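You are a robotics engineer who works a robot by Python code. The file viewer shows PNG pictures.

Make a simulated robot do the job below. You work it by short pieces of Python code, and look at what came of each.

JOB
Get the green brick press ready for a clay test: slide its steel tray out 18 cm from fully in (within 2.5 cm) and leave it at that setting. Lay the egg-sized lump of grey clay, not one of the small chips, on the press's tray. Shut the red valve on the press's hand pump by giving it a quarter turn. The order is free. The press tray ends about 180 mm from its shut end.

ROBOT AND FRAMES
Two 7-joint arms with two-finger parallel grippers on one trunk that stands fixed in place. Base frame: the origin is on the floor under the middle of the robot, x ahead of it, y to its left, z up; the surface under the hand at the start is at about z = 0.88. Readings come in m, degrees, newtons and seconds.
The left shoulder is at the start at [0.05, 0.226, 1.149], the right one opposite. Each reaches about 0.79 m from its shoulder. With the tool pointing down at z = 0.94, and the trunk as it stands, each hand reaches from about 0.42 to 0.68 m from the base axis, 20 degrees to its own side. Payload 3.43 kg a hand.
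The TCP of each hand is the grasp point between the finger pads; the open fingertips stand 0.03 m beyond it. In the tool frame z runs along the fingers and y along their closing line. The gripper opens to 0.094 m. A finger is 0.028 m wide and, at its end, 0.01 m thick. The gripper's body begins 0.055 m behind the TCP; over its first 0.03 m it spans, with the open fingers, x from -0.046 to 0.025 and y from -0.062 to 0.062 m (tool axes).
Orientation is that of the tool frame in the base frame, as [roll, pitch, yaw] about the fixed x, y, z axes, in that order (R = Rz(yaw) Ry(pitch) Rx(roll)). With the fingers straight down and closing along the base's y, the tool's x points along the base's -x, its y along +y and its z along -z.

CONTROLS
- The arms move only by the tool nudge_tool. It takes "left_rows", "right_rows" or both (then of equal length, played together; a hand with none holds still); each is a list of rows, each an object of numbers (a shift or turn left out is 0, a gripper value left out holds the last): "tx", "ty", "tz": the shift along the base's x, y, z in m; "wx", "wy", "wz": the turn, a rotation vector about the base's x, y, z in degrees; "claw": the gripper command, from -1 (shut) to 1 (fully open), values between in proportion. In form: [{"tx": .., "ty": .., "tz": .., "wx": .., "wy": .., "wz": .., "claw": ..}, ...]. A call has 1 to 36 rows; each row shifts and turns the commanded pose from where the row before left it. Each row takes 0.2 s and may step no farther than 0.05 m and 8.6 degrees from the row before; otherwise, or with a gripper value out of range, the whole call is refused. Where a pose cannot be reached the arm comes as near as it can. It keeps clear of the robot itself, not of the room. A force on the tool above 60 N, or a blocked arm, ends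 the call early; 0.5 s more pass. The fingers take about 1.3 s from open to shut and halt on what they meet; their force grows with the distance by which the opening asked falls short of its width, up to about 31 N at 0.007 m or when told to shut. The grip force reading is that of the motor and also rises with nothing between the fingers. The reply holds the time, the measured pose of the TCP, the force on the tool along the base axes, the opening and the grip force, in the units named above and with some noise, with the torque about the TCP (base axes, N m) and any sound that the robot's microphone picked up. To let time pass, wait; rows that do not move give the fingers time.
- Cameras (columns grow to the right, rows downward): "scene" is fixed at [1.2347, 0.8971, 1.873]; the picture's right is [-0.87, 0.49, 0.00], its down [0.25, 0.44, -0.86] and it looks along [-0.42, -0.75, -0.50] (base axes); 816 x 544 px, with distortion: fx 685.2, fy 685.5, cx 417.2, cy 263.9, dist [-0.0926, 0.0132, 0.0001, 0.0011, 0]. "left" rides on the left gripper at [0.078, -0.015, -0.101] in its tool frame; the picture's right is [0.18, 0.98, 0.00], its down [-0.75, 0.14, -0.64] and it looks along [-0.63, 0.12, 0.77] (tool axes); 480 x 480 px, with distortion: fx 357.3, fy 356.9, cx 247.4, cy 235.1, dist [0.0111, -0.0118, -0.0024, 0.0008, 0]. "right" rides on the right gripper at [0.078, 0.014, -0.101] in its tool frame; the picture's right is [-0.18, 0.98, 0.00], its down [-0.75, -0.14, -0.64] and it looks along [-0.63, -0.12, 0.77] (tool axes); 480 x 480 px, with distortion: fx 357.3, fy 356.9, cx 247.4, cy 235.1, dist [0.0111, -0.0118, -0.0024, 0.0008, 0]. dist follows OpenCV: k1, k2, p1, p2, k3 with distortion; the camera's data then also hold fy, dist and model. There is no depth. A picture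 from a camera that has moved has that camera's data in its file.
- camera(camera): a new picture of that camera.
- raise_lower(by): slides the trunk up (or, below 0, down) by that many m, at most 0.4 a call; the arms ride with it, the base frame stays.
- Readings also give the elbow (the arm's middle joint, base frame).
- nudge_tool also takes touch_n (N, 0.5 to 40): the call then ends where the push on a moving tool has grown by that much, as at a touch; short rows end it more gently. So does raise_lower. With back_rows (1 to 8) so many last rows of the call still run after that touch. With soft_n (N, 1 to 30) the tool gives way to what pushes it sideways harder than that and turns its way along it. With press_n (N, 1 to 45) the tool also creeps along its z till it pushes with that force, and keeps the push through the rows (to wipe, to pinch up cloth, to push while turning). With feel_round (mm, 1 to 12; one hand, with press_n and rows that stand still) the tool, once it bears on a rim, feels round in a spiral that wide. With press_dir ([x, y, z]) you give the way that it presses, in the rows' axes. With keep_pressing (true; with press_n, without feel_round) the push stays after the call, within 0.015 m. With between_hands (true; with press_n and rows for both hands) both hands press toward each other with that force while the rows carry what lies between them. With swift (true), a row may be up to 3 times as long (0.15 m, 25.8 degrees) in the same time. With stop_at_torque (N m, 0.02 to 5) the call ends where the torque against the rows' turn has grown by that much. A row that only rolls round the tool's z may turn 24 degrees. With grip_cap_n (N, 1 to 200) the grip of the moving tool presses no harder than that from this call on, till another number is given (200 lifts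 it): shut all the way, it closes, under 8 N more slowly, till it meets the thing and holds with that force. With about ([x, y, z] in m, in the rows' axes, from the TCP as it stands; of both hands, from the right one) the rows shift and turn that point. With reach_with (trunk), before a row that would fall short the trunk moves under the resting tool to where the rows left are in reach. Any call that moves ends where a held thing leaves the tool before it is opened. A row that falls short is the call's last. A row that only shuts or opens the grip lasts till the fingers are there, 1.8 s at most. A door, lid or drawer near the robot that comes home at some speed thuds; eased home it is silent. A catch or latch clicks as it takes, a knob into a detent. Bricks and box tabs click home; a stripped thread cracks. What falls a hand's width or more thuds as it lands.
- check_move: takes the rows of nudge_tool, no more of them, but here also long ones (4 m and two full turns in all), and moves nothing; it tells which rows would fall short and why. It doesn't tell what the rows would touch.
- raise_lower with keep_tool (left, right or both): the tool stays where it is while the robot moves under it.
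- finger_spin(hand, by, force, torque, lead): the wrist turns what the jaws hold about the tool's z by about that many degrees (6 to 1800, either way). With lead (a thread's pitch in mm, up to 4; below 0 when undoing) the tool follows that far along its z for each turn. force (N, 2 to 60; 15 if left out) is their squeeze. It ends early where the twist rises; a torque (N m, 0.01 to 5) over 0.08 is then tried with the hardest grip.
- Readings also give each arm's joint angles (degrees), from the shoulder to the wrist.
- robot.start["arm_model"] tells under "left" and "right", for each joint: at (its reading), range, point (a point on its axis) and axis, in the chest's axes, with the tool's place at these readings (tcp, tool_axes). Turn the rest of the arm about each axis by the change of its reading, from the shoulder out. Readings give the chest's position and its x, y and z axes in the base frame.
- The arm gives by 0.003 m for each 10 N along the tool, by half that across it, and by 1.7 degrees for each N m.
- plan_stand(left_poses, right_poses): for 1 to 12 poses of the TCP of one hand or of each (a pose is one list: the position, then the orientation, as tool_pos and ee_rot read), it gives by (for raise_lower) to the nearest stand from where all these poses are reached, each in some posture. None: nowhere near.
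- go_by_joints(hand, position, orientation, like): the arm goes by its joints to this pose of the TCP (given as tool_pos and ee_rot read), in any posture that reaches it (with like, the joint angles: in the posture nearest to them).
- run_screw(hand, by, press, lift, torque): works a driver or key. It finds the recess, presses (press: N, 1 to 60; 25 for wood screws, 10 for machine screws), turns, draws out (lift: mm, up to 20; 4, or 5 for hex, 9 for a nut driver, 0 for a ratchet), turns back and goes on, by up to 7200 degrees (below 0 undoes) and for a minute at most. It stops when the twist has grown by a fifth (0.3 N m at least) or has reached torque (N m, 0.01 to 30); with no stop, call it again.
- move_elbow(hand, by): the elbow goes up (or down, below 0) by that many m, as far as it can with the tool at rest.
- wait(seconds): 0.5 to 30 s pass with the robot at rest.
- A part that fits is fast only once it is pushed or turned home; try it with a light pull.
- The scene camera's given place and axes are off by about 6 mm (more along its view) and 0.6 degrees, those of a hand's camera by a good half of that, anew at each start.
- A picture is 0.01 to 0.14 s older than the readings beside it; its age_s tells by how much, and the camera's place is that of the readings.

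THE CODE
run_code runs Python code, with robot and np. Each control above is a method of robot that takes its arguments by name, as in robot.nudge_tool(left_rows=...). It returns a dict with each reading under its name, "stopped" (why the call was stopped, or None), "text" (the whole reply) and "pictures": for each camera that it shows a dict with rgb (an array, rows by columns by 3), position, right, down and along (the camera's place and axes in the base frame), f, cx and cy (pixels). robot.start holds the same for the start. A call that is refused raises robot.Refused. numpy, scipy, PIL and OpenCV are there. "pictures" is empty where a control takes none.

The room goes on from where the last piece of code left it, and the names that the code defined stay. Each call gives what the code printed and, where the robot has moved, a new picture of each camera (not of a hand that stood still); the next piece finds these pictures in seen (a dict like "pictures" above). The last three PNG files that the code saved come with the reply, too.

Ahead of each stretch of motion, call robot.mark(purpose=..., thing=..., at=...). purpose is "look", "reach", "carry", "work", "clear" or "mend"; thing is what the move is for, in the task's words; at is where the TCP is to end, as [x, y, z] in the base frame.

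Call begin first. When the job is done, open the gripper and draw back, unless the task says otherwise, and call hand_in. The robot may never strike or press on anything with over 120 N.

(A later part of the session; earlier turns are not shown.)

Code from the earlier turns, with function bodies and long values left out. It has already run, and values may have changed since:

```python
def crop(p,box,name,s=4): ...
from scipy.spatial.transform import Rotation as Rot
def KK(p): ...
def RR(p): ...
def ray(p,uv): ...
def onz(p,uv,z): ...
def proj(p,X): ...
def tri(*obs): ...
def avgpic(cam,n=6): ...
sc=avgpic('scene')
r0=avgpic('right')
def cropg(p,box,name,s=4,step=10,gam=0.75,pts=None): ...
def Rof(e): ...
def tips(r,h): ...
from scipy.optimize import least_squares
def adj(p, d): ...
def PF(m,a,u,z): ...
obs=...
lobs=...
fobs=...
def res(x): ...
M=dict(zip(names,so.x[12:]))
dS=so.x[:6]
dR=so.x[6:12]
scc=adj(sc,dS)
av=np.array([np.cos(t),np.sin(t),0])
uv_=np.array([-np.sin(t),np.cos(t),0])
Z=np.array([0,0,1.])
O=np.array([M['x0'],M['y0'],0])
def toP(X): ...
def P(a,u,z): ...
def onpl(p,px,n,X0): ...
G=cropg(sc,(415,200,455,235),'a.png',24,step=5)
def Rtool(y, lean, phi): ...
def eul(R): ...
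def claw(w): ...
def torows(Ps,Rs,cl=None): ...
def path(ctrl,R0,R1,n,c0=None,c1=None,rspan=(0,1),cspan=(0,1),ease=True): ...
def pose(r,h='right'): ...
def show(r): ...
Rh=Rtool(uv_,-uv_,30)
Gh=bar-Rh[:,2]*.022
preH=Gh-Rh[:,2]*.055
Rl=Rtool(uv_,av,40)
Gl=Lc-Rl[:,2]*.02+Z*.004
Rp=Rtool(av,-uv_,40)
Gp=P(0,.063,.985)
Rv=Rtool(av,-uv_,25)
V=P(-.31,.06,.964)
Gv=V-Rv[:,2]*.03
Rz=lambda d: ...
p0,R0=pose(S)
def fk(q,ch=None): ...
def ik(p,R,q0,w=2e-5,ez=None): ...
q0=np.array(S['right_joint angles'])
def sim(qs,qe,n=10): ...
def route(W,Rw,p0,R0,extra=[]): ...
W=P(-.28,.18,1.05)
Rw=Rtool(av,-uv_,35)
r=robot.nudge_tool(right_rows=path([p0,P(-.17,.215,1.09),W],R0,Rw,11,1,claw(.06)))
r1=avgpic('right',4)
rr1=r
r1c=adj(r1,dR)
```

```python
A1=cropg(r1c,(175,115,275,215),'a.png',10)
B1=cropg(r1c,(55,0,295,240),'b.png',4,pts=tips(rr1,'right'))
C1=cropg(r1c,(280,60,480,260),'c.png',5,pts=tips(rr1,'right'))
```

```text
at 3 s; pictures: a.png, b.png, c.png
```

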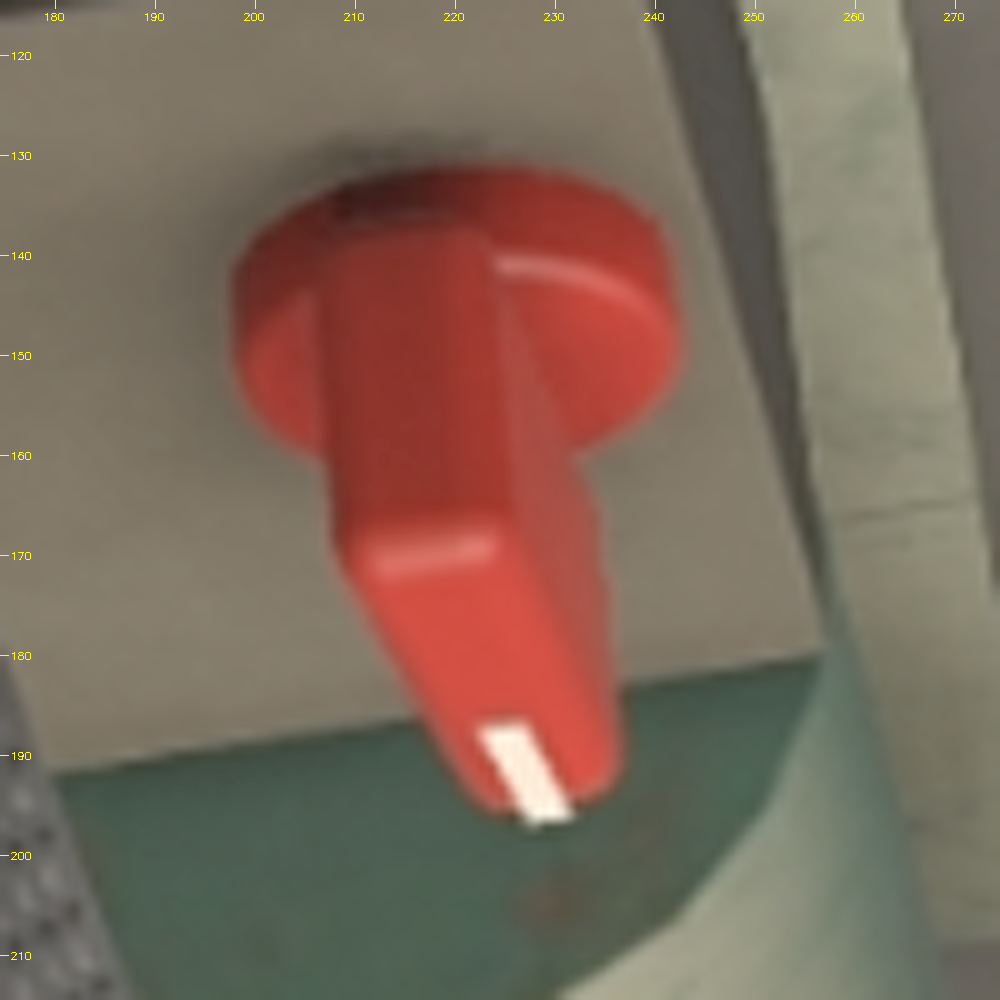

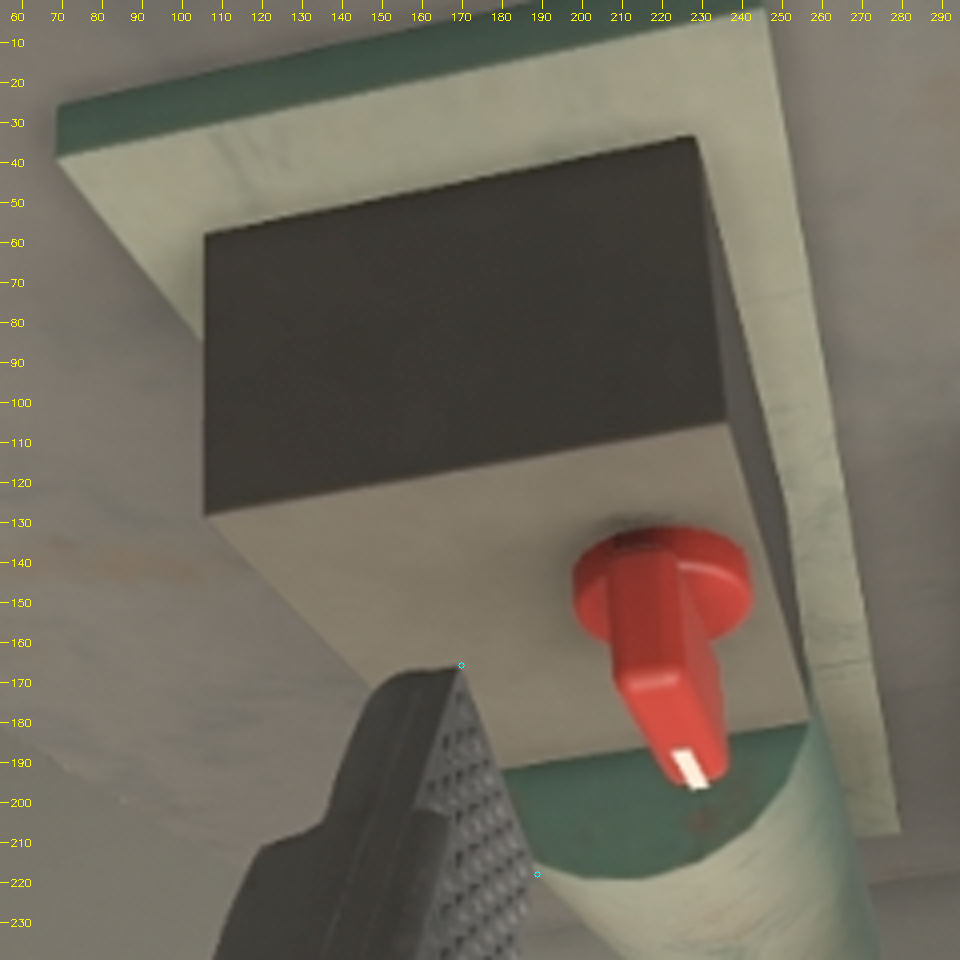

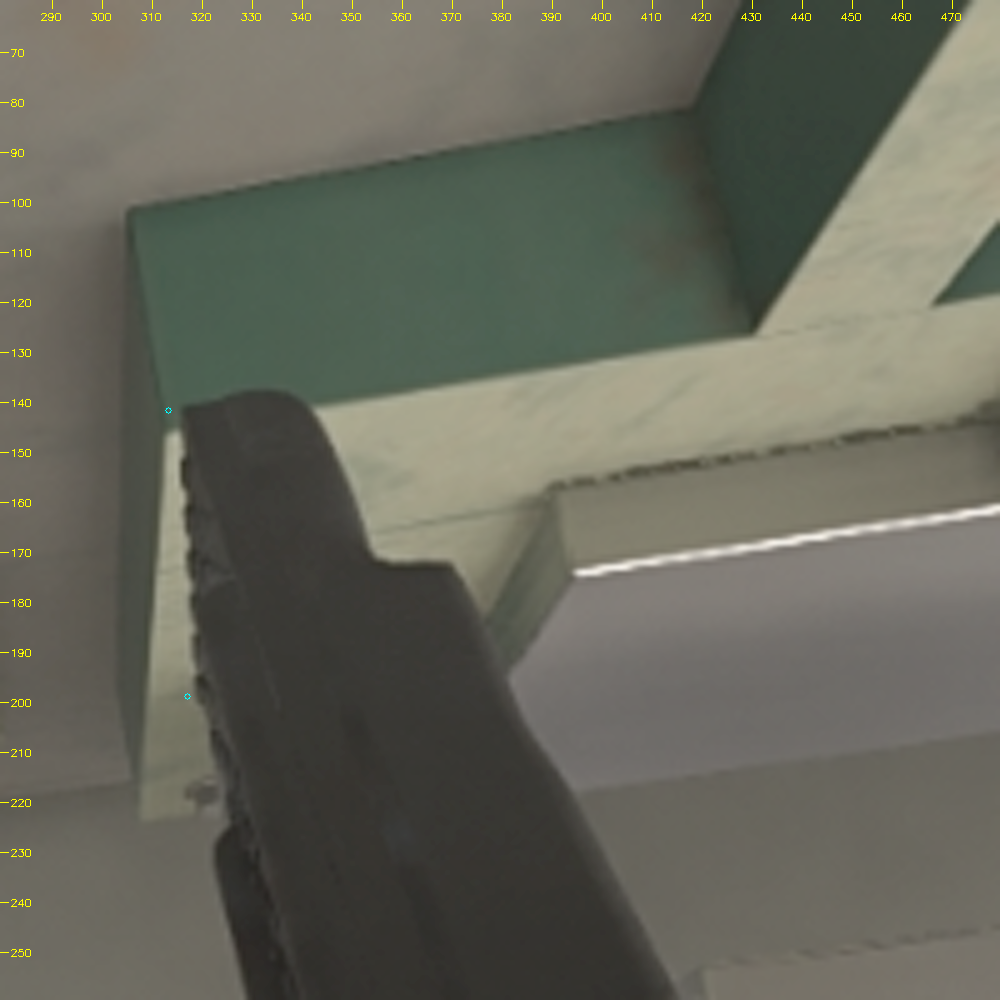

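```python
A0=lambda x,y:(370+(x+.5)/6-.5,85+(y+.5)/6-.5)
M.update(pa0=-.2716,pa1=-.392,pu=.131,pz=.89,ba0=-.289,ba1=-.376,bu0=.11,bu1=-.008,bz=.946)
obs+=[('r1','pa1,pu,zt',B1(58,105)),('r1','pa1,pu,pz',B1(56,159)),('r1','pa0,pu,pz',B1(765,8)),('r1','ba1,bu0,pz',B1(205,234)),('r1','ba0,bu0,pz',B1(696,135)),('r1','ba1,bu0,bz',B1(204,516)),('r1','ba0,bu0,bz',B1(727,422)),('r1','ba0,bu1,bz',B1(811,720)),
('r1','-W,0,zt',C1(129,207)),('r1','-W,0,zb',C1(165,431)),('r1','-W,-Dp,zb',C1(139,820)),('r1','-ro,0,zt',C1(692,106)),('r1','-ro,0,zb',C1(756,335)),('r1','-ri,0,zb',C1(932,306)),('r1','-tw,tf,ztr',C1(574,574)),
('s','pa0,pu,zt',A0(481,998)),('s','pa0,pu,pz',A0(483,980)),('s','pa1,pu,pz',A0(537,871)),('s','ba0,bu0,pz',A0(449,957)),('s','ba0,bu1,pz',A0(221,928)),('s','ba0,bu0,bz',A0(453,857)),('s','ba1,bu0,bz',A0(491,781)),('s','ba0,bu1,bz',A0(220,829))]
t1=tips(rr1,'right');fobs+=[('r1',t1[2],B1(461,666)),('r1',t1[3],C1(181,408))]
hp={'r':r0,'r1':r1}
def fit():
    global M,dS,dR,scc,av,uv_,O,cams
    names=list(M);hk=list(hp);nh=6*len(hk)
    def mk(x):
        cs={'s':adj(sc,x[:6])}
        for i,k in enumerate(hk): cs[k]=adj(hp[k],x[6:12]+x[12+6*i:18+6*i])
        return dict(zip(names,x[12+nh:])),cs
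    def res(x):
        m,cs=mk(x);o=[]
        for c,e,uv in obs:o+=list((proj(cs[c],PF(m,*eval(e,{},m)))[0]-uv)/.5)
        for c,e1,e2,uv in lobs:
            p1,p2=proj(cs[c],[PF(m,*eval(e,{},m)) for e in(e1,e2)]);d=(p2-p1)/np.linalg.norm(p2-p1);v=np.array(uv)-p1;o.append((d[0]*v[1]-d[1]*v[0])/.6)
        for c,X,uv in fobs:o+=list((proj(cs[c],X)[0]-uv)/(.7 if c=='s' else 2))
        o+=list(x[:3]/.005)+list(x[3:6]/.008)+list(x[6:9]/.002)+list(x[9:12]/.004)+list(x[12:12+nh]/np.tile([.0004]*3+[.0015]*3,len(hk)))
        o+=[(m['pf']+m['pb']+m['Dp'])/.002,(m['cf']+m['cb']+m['Dp'])/.002,(m['zt']-.88)/.005]
        return np.array(o)
    so=least_squares(res,np.r_[dS,dR,np.zeros(nh),list(M.values())],x_scale='jac',loss='soft_l1',f_scale=2)
    M,cams=mk(so.x);dS=so.x[:6];dR=so.x[6:12];scc=cams['s']
    t=np.radians(M['th']);av=np.array([np.cos(t),np.sin(t),0]);uv_=np.array([-np.sin(t),np.cos(t),0]);O=np.array([M['x0'],M['y0'],0])
    print({k:round(float(v),4) for k,v in M.items()},dS,dR,np.sqrt(np.mean(so.fun**2)),np.abs(so.fun).max())
fit()
c1=cams['r1']
X,e=tri((c1,A1(526,773)),(scc,G(348,285)));print('white',toP(X),e)
X,e=tri((c1,A1(432,556)),(scc,G(628,325)));print('front top',toP(X),e);zt_=X[2]
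print(toP(onz(c1,A1(503,725),zt_+.001)),toP(onz(c1,A1(551,824),zt_+.001)))
for dz in(.005,.006,.007): print('hub',toP(onz(c1,A1(236,372),M['bz']+dz)),toP(onz(c1,A1(683,330),M['bz']+dz)))
print('hub front bottom',toP(onz(c1,A1(420,172),M['bz'])))
for px in [(466,123),(428,140.5)]: print('lever',toP(onpl(scc,px,av,P(-.332,0,0))))
```

```text
{'x0': 0.5799, 'y0': -0.5083, 'th': 45.1457, 'zt': 0.8793, 'zb': 0.9277, 'W': 0.2295, 'Dp': 0.2594, 'ri': 0.0947, 'ro': 0.1245, 'L': 0.229, 'tw': 0.1482, 'tf': -0.0476, 'tb': -0.2142, 'ztr': 0.9488, 'hw': 0.0601, 'hu': -0.0002, 'hz': 0.9408, 'pf': -0.0548, 'pb': -0.2013, 'pz1': 1.0575, 'pz0': 1.0367, 'cw': 0.2309, 'cf': -0.0562, 'cb': -0.2051, 'cz1': 1.2081, 'cz0': 1.1296, 'dw': 0.0746, 'df': -0.0322, 'dz1': 1.2028, 'dz0': 1.1373, 'pa0': -0.2701, 'pa1': -0.3892, 'pu': 0.1303, 'pz': 0.8909, 'ba0': -0.2853, 'ba1': -0.3746, 'bu0': 0.1095, 'bu1': -0.009, 'bz': 0.9479} [-0.0021  0.0006 -0.0009  0.0026  0.0084 -0.0007] [-0.0009  0.0002 -0.0048  0.0022 -0.0043  0.0012] 0.7816196883618144 5.145033453046437
white [-0.3053  0.0567  0.9839] [0.0001, 0.0001]
front top [-0.3045  0.0926  0.983 ] [0.0005, 0.0005]
[-0.305   0.0667  0.984 ] [-0.3054  0.0462  0.984 ]
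hub [-0.3226  0.0688  0.9529] [-0.2887  0.0639  0.9529]
hub [-0.3221  0.0705  0.9539] [-0.2886  0.0657  0.9539]
hub [-0.3217  0.0723  0.9549] [-0.2884  0.0675  0.9549]
hub front bottom [-0.3044  0.0834  0.9479]
lever [-0.332   0.1543  1.2555]
lever [-0.332   0.0457  1.194 ]
at 3 s; pictures: none, as the robot has not moved
```

```python
def cur(n=4,h='right'):
    rs=[robot.camera(camera=h) for i in range(n)]
    if h+'_tool_pos' not in rs[0]: return pose(r,h)
    return np.mean([x[h+'_tool_pos'] for x in rs],0),Rot.from_matrix([Rof(x[h+'_ee_rot']) for x in rs]).mean().as_matrix()
V=P(-.305,.068,.974);Rv=Rtool(av,-uv_,28);Gv=V-Rv[:,2]*.02
p,R=cur();print(p-W,Rot.from_matrix(R@Rw.T).as_rotvec(degrees=True))
robot.mark(purpose='reach',thing='red valve on the hand pump',at=[float(x) for x in Gv])
r=robot.nudge_tool(right_rows=path([p,Gv-Rv[:,2]*.04+uv_*.02,Gv],R,Rv,9,claw(.06),claw(.036)))
show(r);p,R=cur();print(toP(p)-toP(Gv))
r2=avgpic('right',3);rr2=r
cropg(adj(r2,dR),(120,80,380,320),'a.png',4,pts=list(tips(r,'right'))+[P(-.305,.0667,.984),P(-.3054,.0462,.984),P(-.3045,.0926,.983),P(M['ba0'],M['bu0'],M['bz'])])
```

```text
[-0.0001  0.001   0.001 ] [0.0822 0.1999 0.0598]
stopped None
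  clock 5.2
  right_tool_pos [0.3092, -0.6699, 0.9906]
  right_ee_rot [-179.8, 28.0, 134.9]
  right_wrist_force [-0.6, -0.1, -0.3]
  right_wrist_torque [0.0, -0.01, -0.02]
  right_width 0.036
  right_gripper_force 0.2
  right_joint angles [50.2, 113.4, -64.7, 95.9, 87.0, -53.2, 36.7]
  right_elbow [-0.0233, -0.5114, 1.2224]
  right joints allow a turn about the tool's z of [130.0, -200.0]
  chest position [0.0003, -0.0, 1.1489]
  press frame [-0.3055  0.0779  0.9906]
[-0.0005  0.0005 -0.0011]
at 5 s; pictures: scene, right, a.png
```

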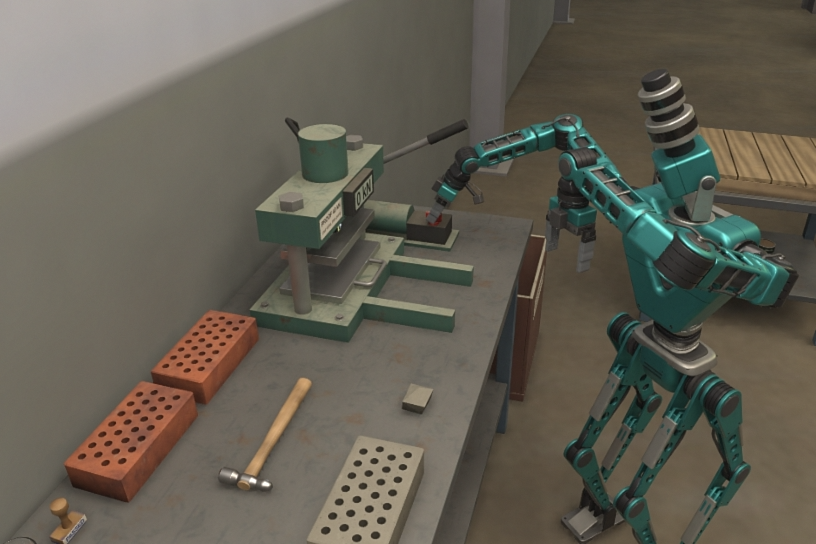

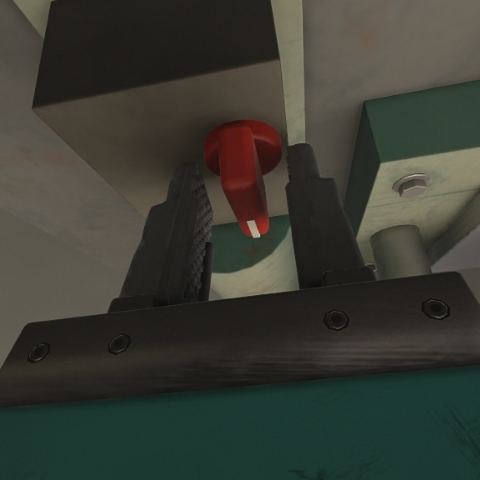

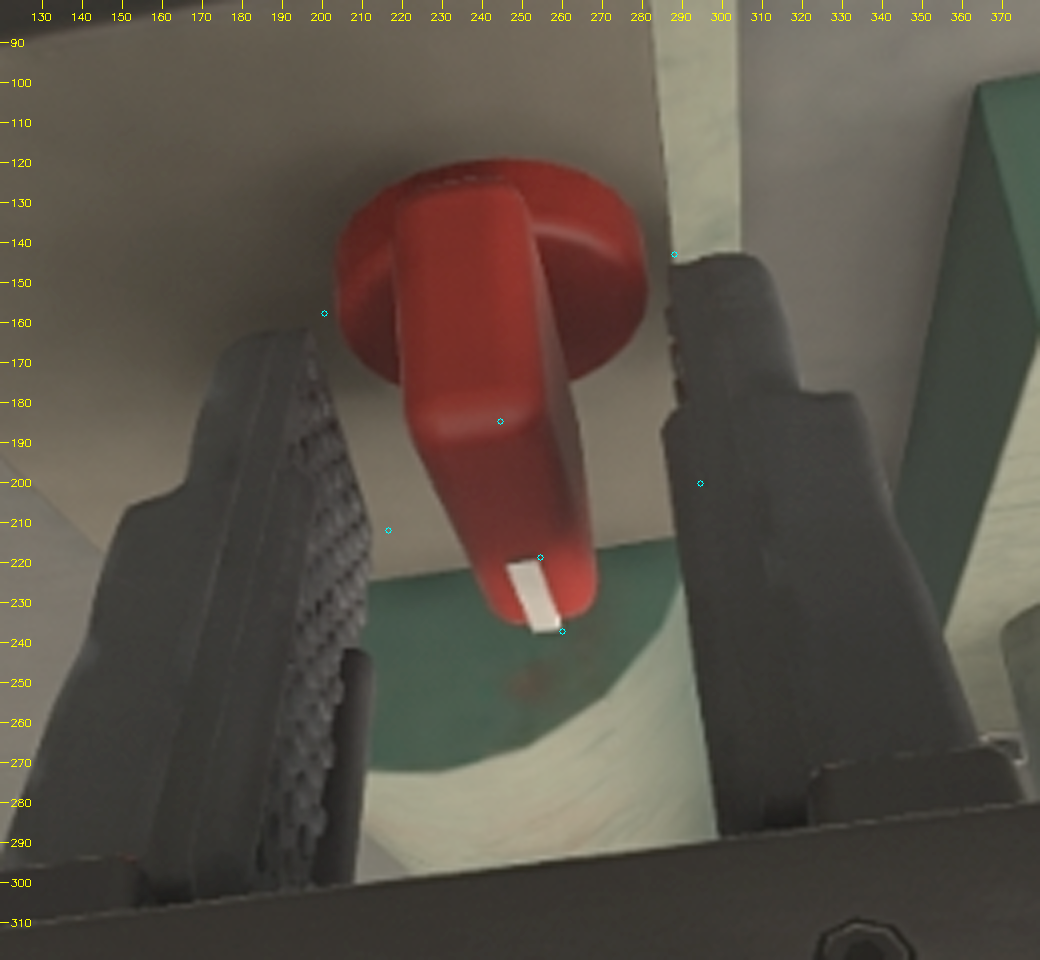

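```python
V=P(-.3055,.068,.974)
robot.mark(purpose='work',thing='red valve on the hand pump',at=[float(x) for x in V+Rz(-90)@(p-V)])
r=robot.nudge_tool(right_rows=[{'claw':-1}]);show(r)
p,R=cur();Rg0=R
if .007<r['right_width']<.016 and np.linalg.norm(r['right_wrist_force'])<15:
    steps=[1.5,2,2.5,3,4]+[5]*13+[4,3,2,2,1]
    print(sum(steps))
    r=robot.nudge_tool(right_rows=[{'wz':-s} for s in steps],about=[float(x) for x in V-p],stop_at_torque=.6)
    print(r['text']);p,R=cur();print(Rot.from_matrix(R@Rg0.T).as_rotvec(degrees=True),toP(p))
```

```text
stopped None
  clock 6.0
  right_tool_pos [0.3106, -0.6711, 0.9917]
  right_ee_rot [179.9, 27.9, 134.9]
  right_wrist_force [-0.8, 1.8, 1.9]
  right_mean force [-0.36, 0.87, 1.05]
  right_wrist_torque [0.12, -0.04, 0.01]
  right_width 0.0173
  right_gripper_force 31.1
  right_joint angles [50.3, 113.5, -64.7, 96.0, 87.3, -53.2, 36.5]
  right_elbow [-0.0275, -0.5118, 1.2217]
  right joints allow a turn about the tool's z of [130.0, -200.0]
  chest position [-0.0, 0.0004, 1.1489]
  press frame [-0.3053  0.076   0.9917]
at 6 s; pictures: scene, right
```

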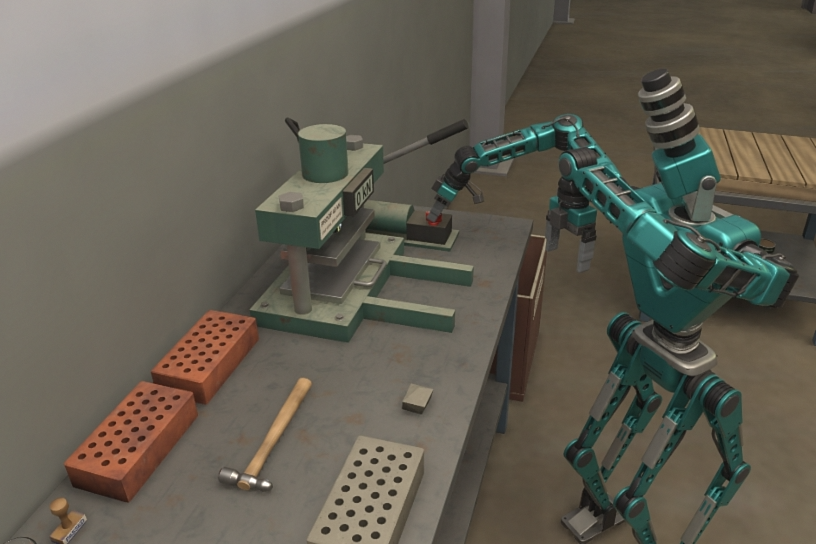

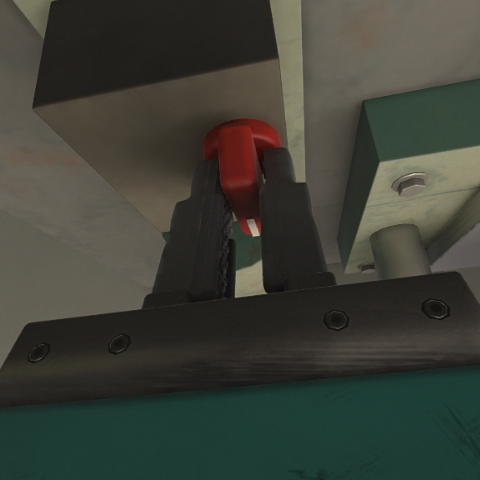

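```python
x=robot.camera(camera='right');print(x['text'],x.keys())
for i in range(4):
    x=robot.camera(camera='right')['pictures']['right'];print(x['position'],x['along'])
r3=avgpic('right',6)
cropg(adj(r3,dR),(150,90,350,310),'a.png',5,gam=.55,pts=list(tips(r,'right')))
s3=avgpic('scene',6)
cropg(adj(s3,dS),(405,180,470,245),'b.png',14,pts=list(tips(r,'right')))
```

```text
taken dict_keys(['stopped', 'text', 'taken', 'pictures'])
[ 0.2378 -0.5784  1.0441] [ 0.5669 -0.7303 -0.3813]
[ 0.2378 -0.5784  1.0441] [ 0.5669 -0.7303 -0.3813]
[ 0.2378 -0.5784  1.0441] [ 0.5669 -0.7303 -0.3813]
[ 0.2378 -0.5784  1.0441] [ 0.5669 -0.7303 -0.3813]
at 6 s; pictures: a.png, b.png
```

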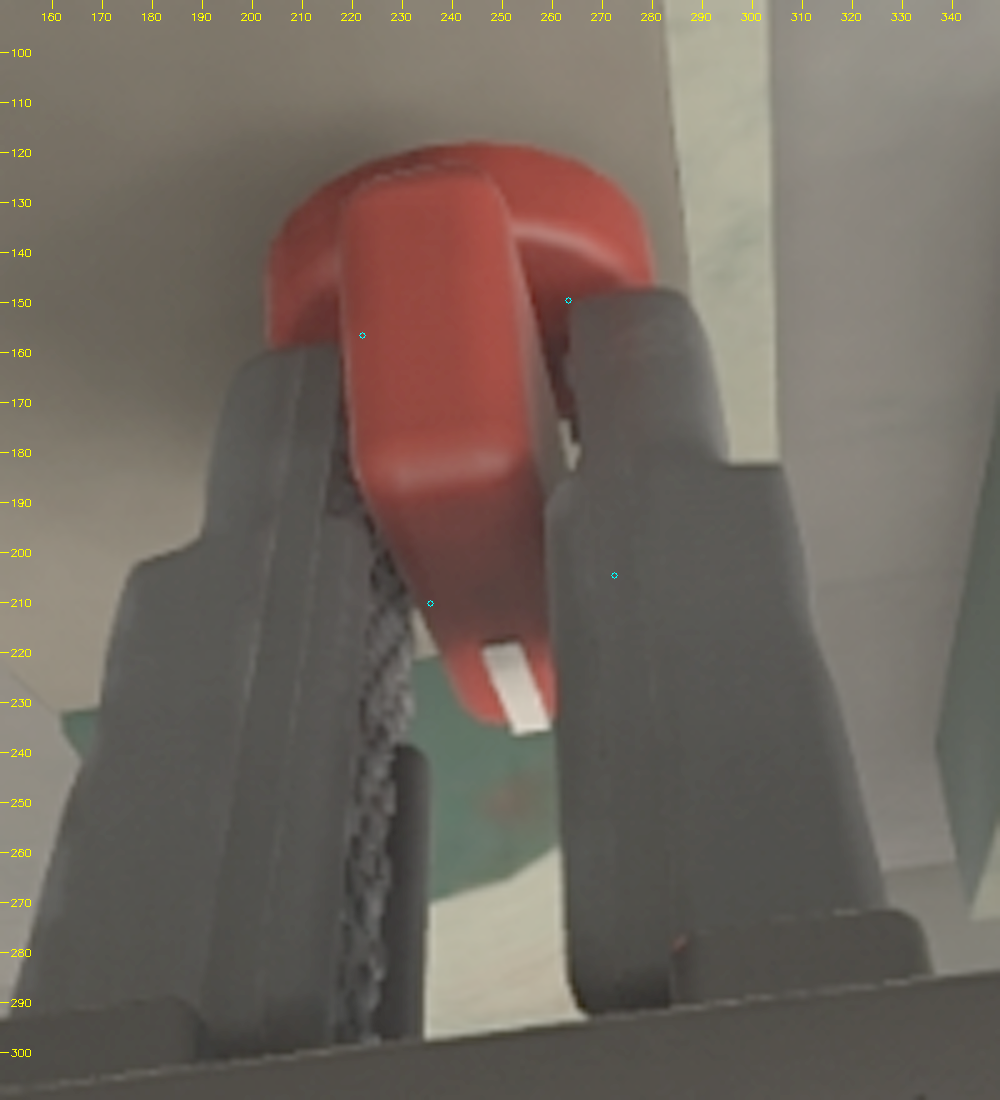

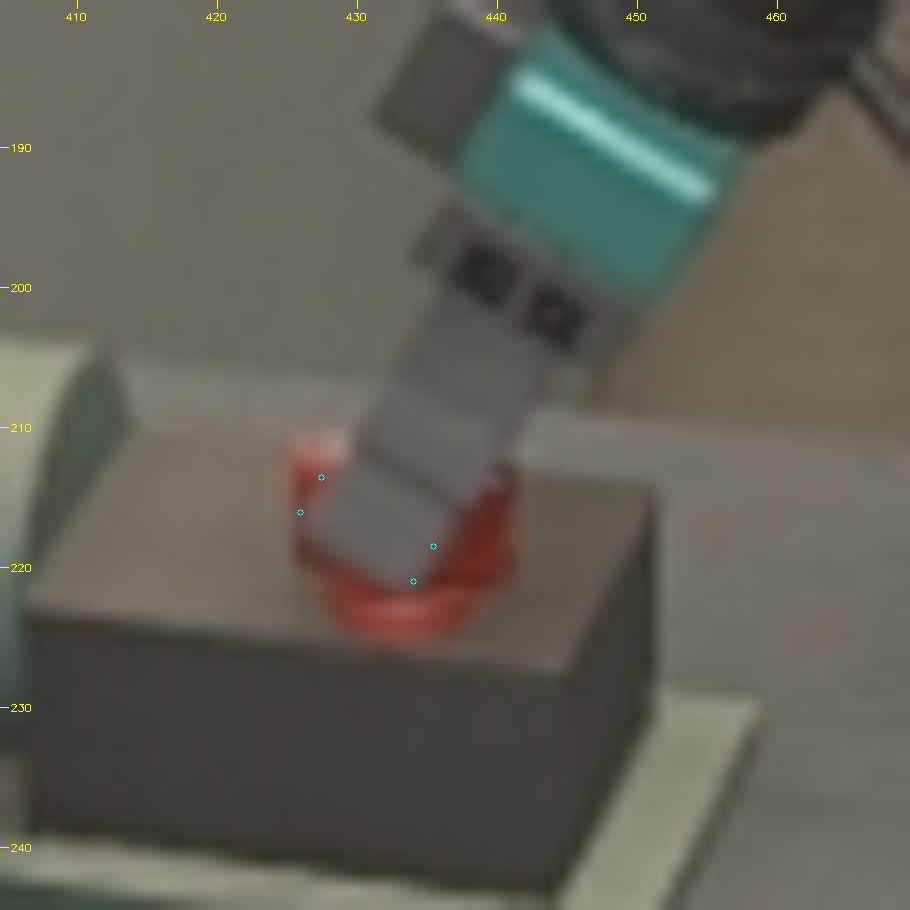

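```python
p=(np.array(r['right_tool_pos'])+np.array(rr2['right_tool_pos']))/2
steps=[2,3,3,3,4]+[5]*13+[4,3,2,1];print(sum(steps))
robot.mark(purpose='work',thing='red valve on the hand pump',at=[float(x) for x in V+Rz(-90)@(p-V)])
r=robot.nudge_tool(right_rows=[{'wz':-s} for s in steps],about=[float(x) for x in V-p],stop_at_torque=.6)
print(r['text']);p,R=pose(r);print(Rot.from_matrix(R@Rg0.T).as_rotvec(degrees=True),toP(p))
r4=avgpic('right',5);s4=avgpic('scene',5);rr4=r
A4=cropg(adj(r4,dR),(150,90,350,310),'a.png',5,gam=.55,pts=[P(-.3055-d,.068,.984) for d in(-.024,0,.022)])
cropg(adj(s4,dS),(405,180,470,245),'b.png',14)
```

```text
90
clock: 7.2
left_tool_pos: [0.3398, -0.0631, 1.1673]
left_ee_rot: [-180.0, 0.0, 180.0]
left_wrist_force: [0.1, -0.5, 0.3]
left_wrist_torque: [-0.05, 0.01, 0.0]
left_width: 0.0937
left_gripper_force: 0.2
left_joint angles: [113.4, 2.4, -75.9, 87.3, -66.5, 104.9, -89.0]
left_elbow: [0.3282, 0.2208, 1.274]
right_tool_pos: [0.3111, -0.6712, 0.9917]
right_ee_rot: [179.5, 27.9, 129.8]
right_wrist_force: [1.0, 2.1, 0.4]
right_wrist_torque: [0.1, 0.01, -0.06]
right_width: 0.017
right_gripper_force: 30.8
right_joint angles: [49.1, 113.0, -63.3, 96.5, 84.8, -54.9, 43.5]
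right_elbow: [-0.0211, -0.5121, 1.224]
right joints allow a turn about the tool's z of: [130.0, -210.0]
trunk travel left (down, up): [-0.176, 0.091]
chest position: [0.0003, 0.0002, 1.1488]
chest axes: [[1.0, 0.0, -0.0001], [0.0, 1.0, -0.0001], [0.0001, 0.0001, 1.0]]
stopped in row 4 (right hand): the torque grew by the amount asked; the commanded pose is now the measured one
[ 0.2382 -0.2613 -4.9128] [-0.3051  0.0756  0.9917]
at 7 s; pictures: scene, right, a.png, b.png
```

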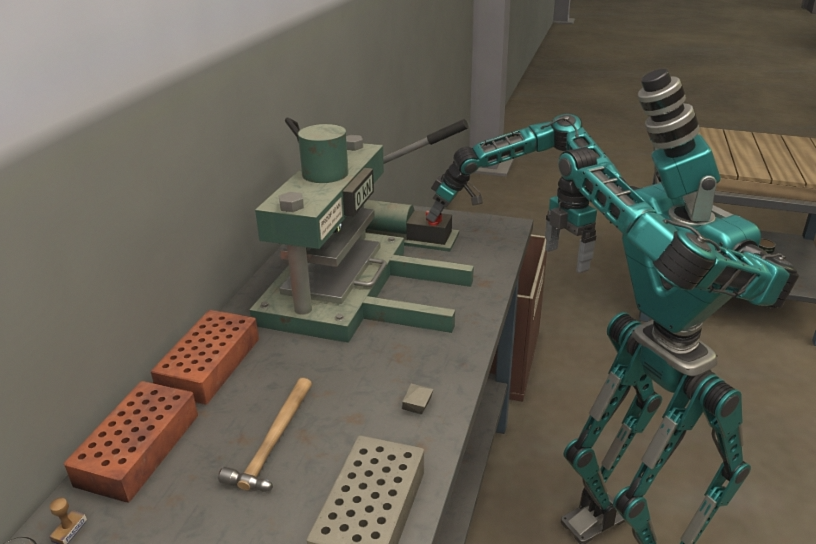

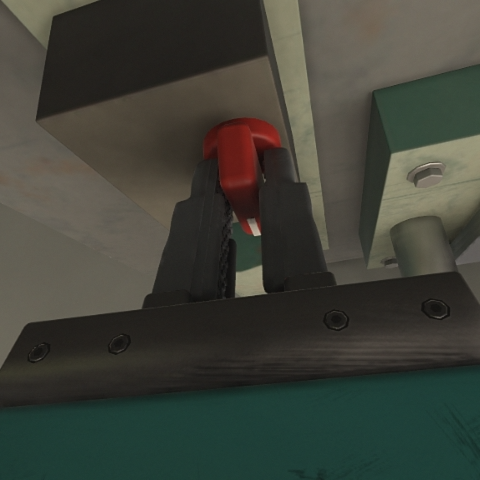

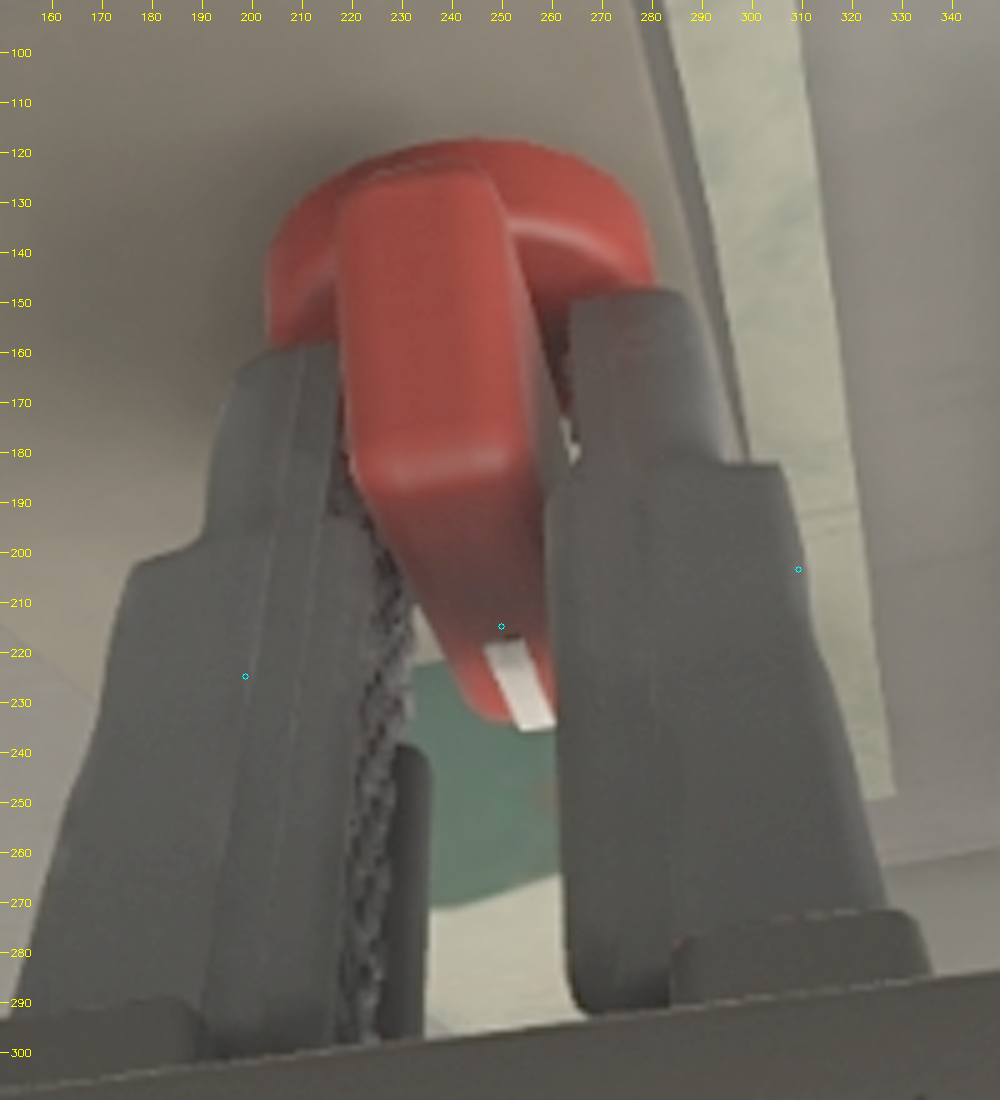

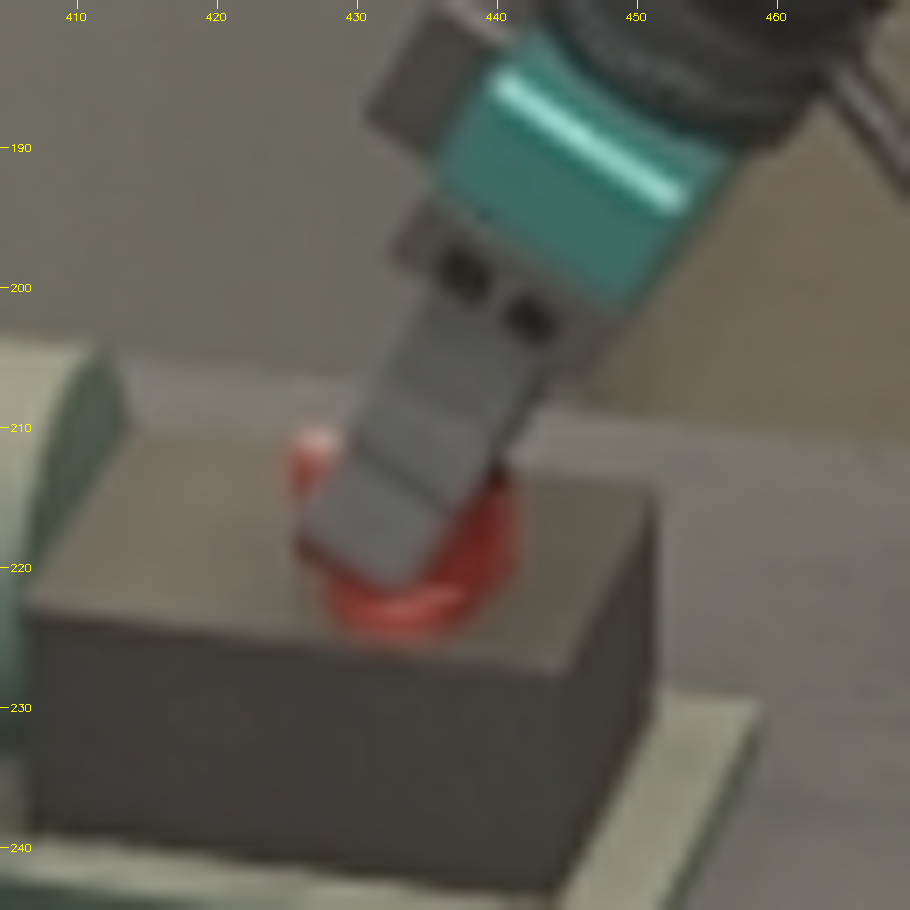

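```python
c1=cams['r1']
cropg(c1,(200,230,300,310),'a.png',10,gam=.6,pts=[P(-.33,u,z) for u in(-.12,-.2,-.26) for z in(.99,1.02,1.05)])
p,R=pose(r)
L=[(p,R)]+[(V+Rz(d)@(p-V),Rz(d)@R) for d in(20,45,70,95)]
Pe,Re=L[-1]
L+=[(Pe-Re[:,2]*.015+uv_*.05,Re),(P(-.28,.19,1.02),Rtool(uv_,-uv_,25)),(P(-.12,.14,1.03),Rh),(preH,Rh),(Gh,Rh),(Gh+uv_*.18,Rh),(Gh+uv_*.2+Z*.06,Rh),(Gl-Rl[:,2]*.08,Rl),(Gl,Rl),(Gl+Z*.12-av*.03,Rl),(Gp+Z*.05,Rp),(Gp,Rp)]
print(robot.check_move(right_rows=torows([x[0] for x in L],[x[1] for x in L]))['text'])
def segd(X,a,b):
    t=np.clip((X-a)@(b-a)/((b-a)@(b-a)),0,1);return np.linalg.norm(X-a-t*(b-a))
for al in(-.33,-.345,-.36):
    la,lb=[onpl(scc,px,av,P(al,0,0)) for px in[(383.2,160),(467,123)]]
    q=np.array(r['right_joint angles']);o=[]
    for pp,RR_ in L[:8]:
        q,e=ik(pp,RR_,q);J=fk(q)[2]
        o.append((round(segd(J[5],la,lb),3),round(min(segd(J[5]+(J[3]-J[5])*s,la,lb) for s in np.linspace(0,1,20)),3)))
    print(al,np.array(o).T)
cropg(s4,(400,100,560,250),'b.png',6)
```

```text
every row is in reach
-0.33 [[0.094 0.087 0.086 0.088 0.083 0.096 0.139 0.232]
 [0.094 0.087 0.086 0.088 0.083 0.096 0.139 0.178]]
-0.345 [[0.097 0.085 0.078 0.076 0.069 0.082 0.145 0.245]
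 [0.097 0.085 0.078 0.076 0.069 0.082 0.145 0.184]]
-0.36 [[0.103 0.085 0.072 0.064 0.055 0.068 0.153 0.259]
 [0.101 0.085 0.072 0.064 0.055 0.068 0.153 0.191]]
at 7 s; pictures: scene, a.png, b.png
```

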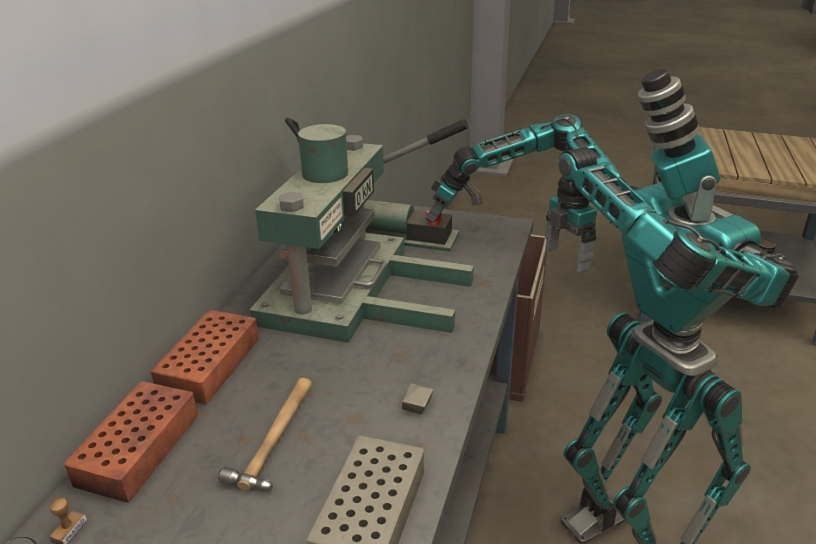

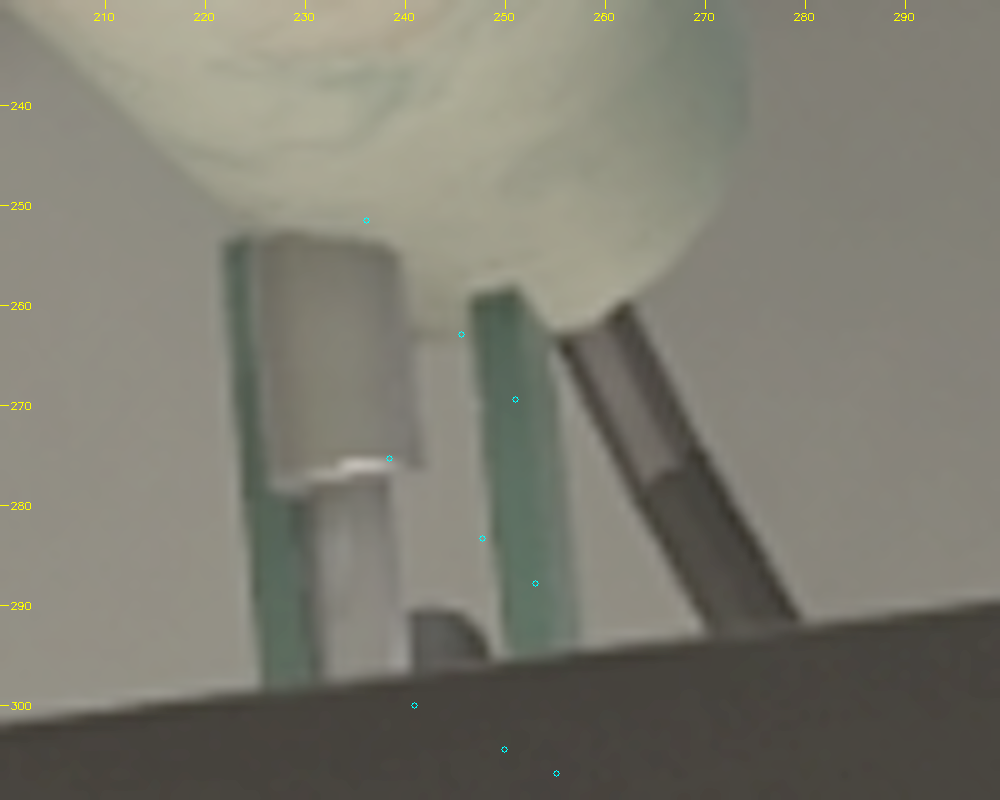

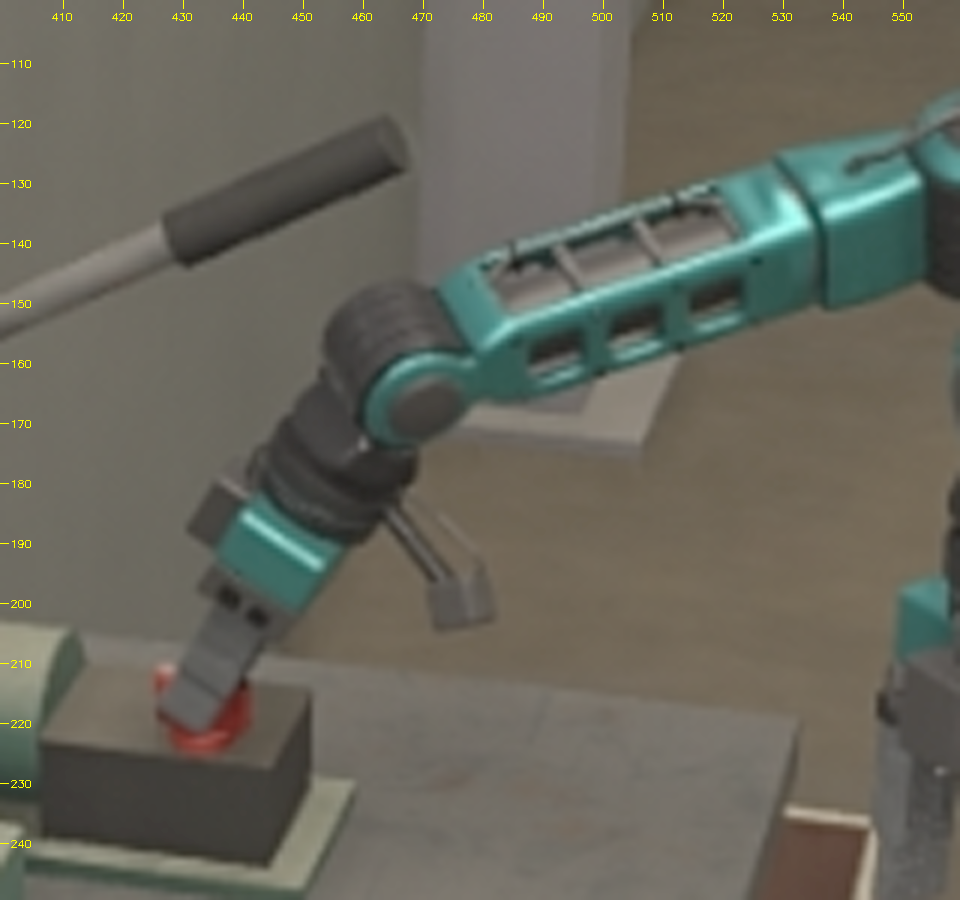

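```python
o,d1=ray(scc,(383.2,160));_,d2=ray(scc,(465,123.2));nl=np.cross(d1,d2)
for px in[(242,296),(241,299)]: print('lever rear',toP(onpl(c1,px,nl,o)))
ct=onpl(c1,B1(630,880),uv_,P(0,M['bu1'],0));print('cyl top',toP(ct))
for px,dz in[((232,253),.004),((249,258.5),0)]: print(toP(onz(c1,px,ct[2]-dz)))
p,R=pose(r);piv=p+R@np.array([.012,0,.008])
def vpose(th,dl):
    Rt=Rot.from_rotvec(-R[:,1]*np.radians(dl)).as_matrix()
    return V+Rz(th)@(piv+Rt@(p-piv)-V),Rz(th)@Rt@R
steps=np.array([0,1.5,2,2.5,3,3,4]+[5]*13+[4,4,3,2,1]);th=np.cumsum(steps);print(th[-1])
dl=12*np.clip((th-9)/40,0,1)
Lv=[vpose(a,b) for a,b in zip(th,dl)];print(eul(Lv[-1][1]),toP(Lv[-1][0]))
for al in(-.345,-.36):
    la,lb=[onpl(scc,px,av,P(al,0,0)) for px in[(383.2,160),(467,123)]]
    q=np.array(r['right_joint angles']);o_=[]
    for pp,RR_ in Lv[::3]:
        q,e=ik(pp,RR_,q);J=fk(q)[2]
        o_.append(round(min(min(segd(J[5]+(J[3]-J[5])*s,la,lb),segd(J[5]+(pp-J[5])*s,la,lb)) for s in np.linspace(0,1,20)),3))
    print(al,np.array(o_),q.round())
rowsV=torows([x[0] for x in Lv],[x[1] for x in Lv]);print(robot.check_move(right_rows=rowsV)['text'])
```

```text
lever rear [-0.3468 -0.2443  1.0323]
lever rear [-0.3473 -0.2344  1.0377]
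cyl top [-0.3329 -0.009   0.9819]
[-0.3448 -0.1772  0.9779]
[-0.3257 -0.211   0.9819]
95.0
[ 179.424    39.8995 -135.3355] [-0.3159  0.0678  0.9928]
-0.345 [0.097 0.093 0.092 0.099 0.113 0.117 0.116 0.11  0.107] [ 84.  93. -88.  42. 133. -92. -96.]
-0.36 [0.101 0.097 0.093 0.095 0.104 0.105 0.103 0.098 0.094] [ 84.  93. -88.  42. 133. -92. -96.]
every row is in reach
at 7 s; pictures: scene
```

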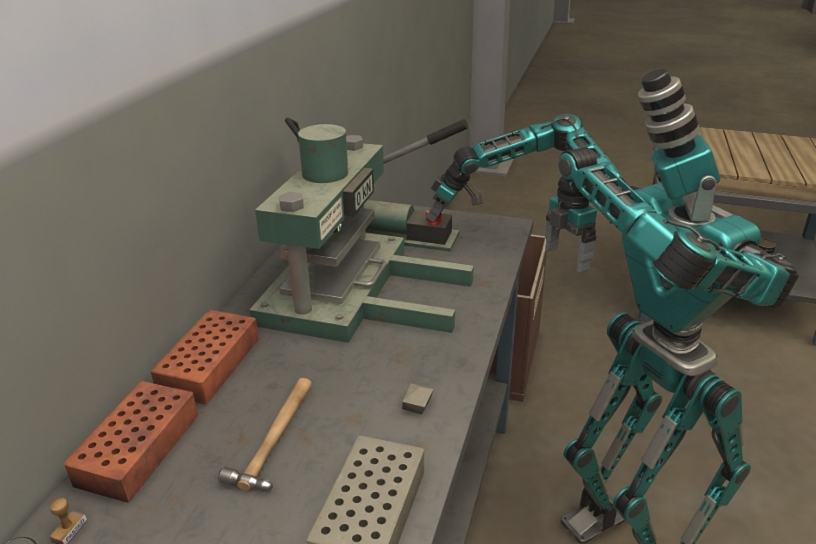

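```python
robot.mark(purpose='work',thing='red valve on the hand pump',at=[float(x) for x in Lv[-1][0]])
r=robot.nudge_tool(right_rows=rowsV,stop_at_torque=.55)
print(r['text']);p5,R5=pose(r);print(toP(p5))
r5=avgpic('right',5);s5=avgpic('scene',5);rr5=r
A5=cropg(adj(r5,dR),(150,90,350,310),'a.png',5,gam=.55,pts=[P(-.3055-d,.068,.984) for d in(-.024,0,.022)])
cropg(adj(s5,dS),(390,100,540,250),'b.png',6)
```

```text
clock: 8.7
left_tool_pos: [0.3398, -0.0632, 1.1673]
left_ee_rot: [-180.0, 0.0, 180.0]
left_wrist_force: [0.6, -0.5, -0.6]
left_wrist_torque: [-0.02, 0.01, 0.03]
left_width: 0.0937
left_gripper_force: 0.1
left_joint angles: [113.4, 2.4, -75.9, 87.3, -66.5, 104.9, -89.0]
left_elbow: [0.3282, 0.2208, 1.274]
right_tool_pos: [0.3107, -0.6705, 0.9926]
right_ee_rot: [-179.7, 27.9, 137.6]
right_wrist_force: [1.5, 0.8, -0.6]
right_wrist_torque: [0.01, 0.01, 0.13]
right_width: 0.017
right_gripper_force: 31.4
right_joint angles: [50.2, 113.7, -64.8, 95.6, 88.7, -52.5, 33.0]
right_elbow: [-0.0273, -0.5121, 1.2214]
right joints allow a turn about the tool's z of: [140.0, -200.0]
trunk travel left (down, up): [-0.176, 0.091]
chest position: [0.0003, 0.0002, 1.1489]
chest axes: [[1.0, 0.0, -0.0001], [0.0, 1.0, -0.0001], [0.0001, 0.0001, 1.0]]
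stopped in row 6 (right hand): the torque grew by the amount asked; the commanded pose is now the measured one
[-0.3048  0.0764  0.9926]
at 9 s; pictures: scene, right, a.png, b.png
```

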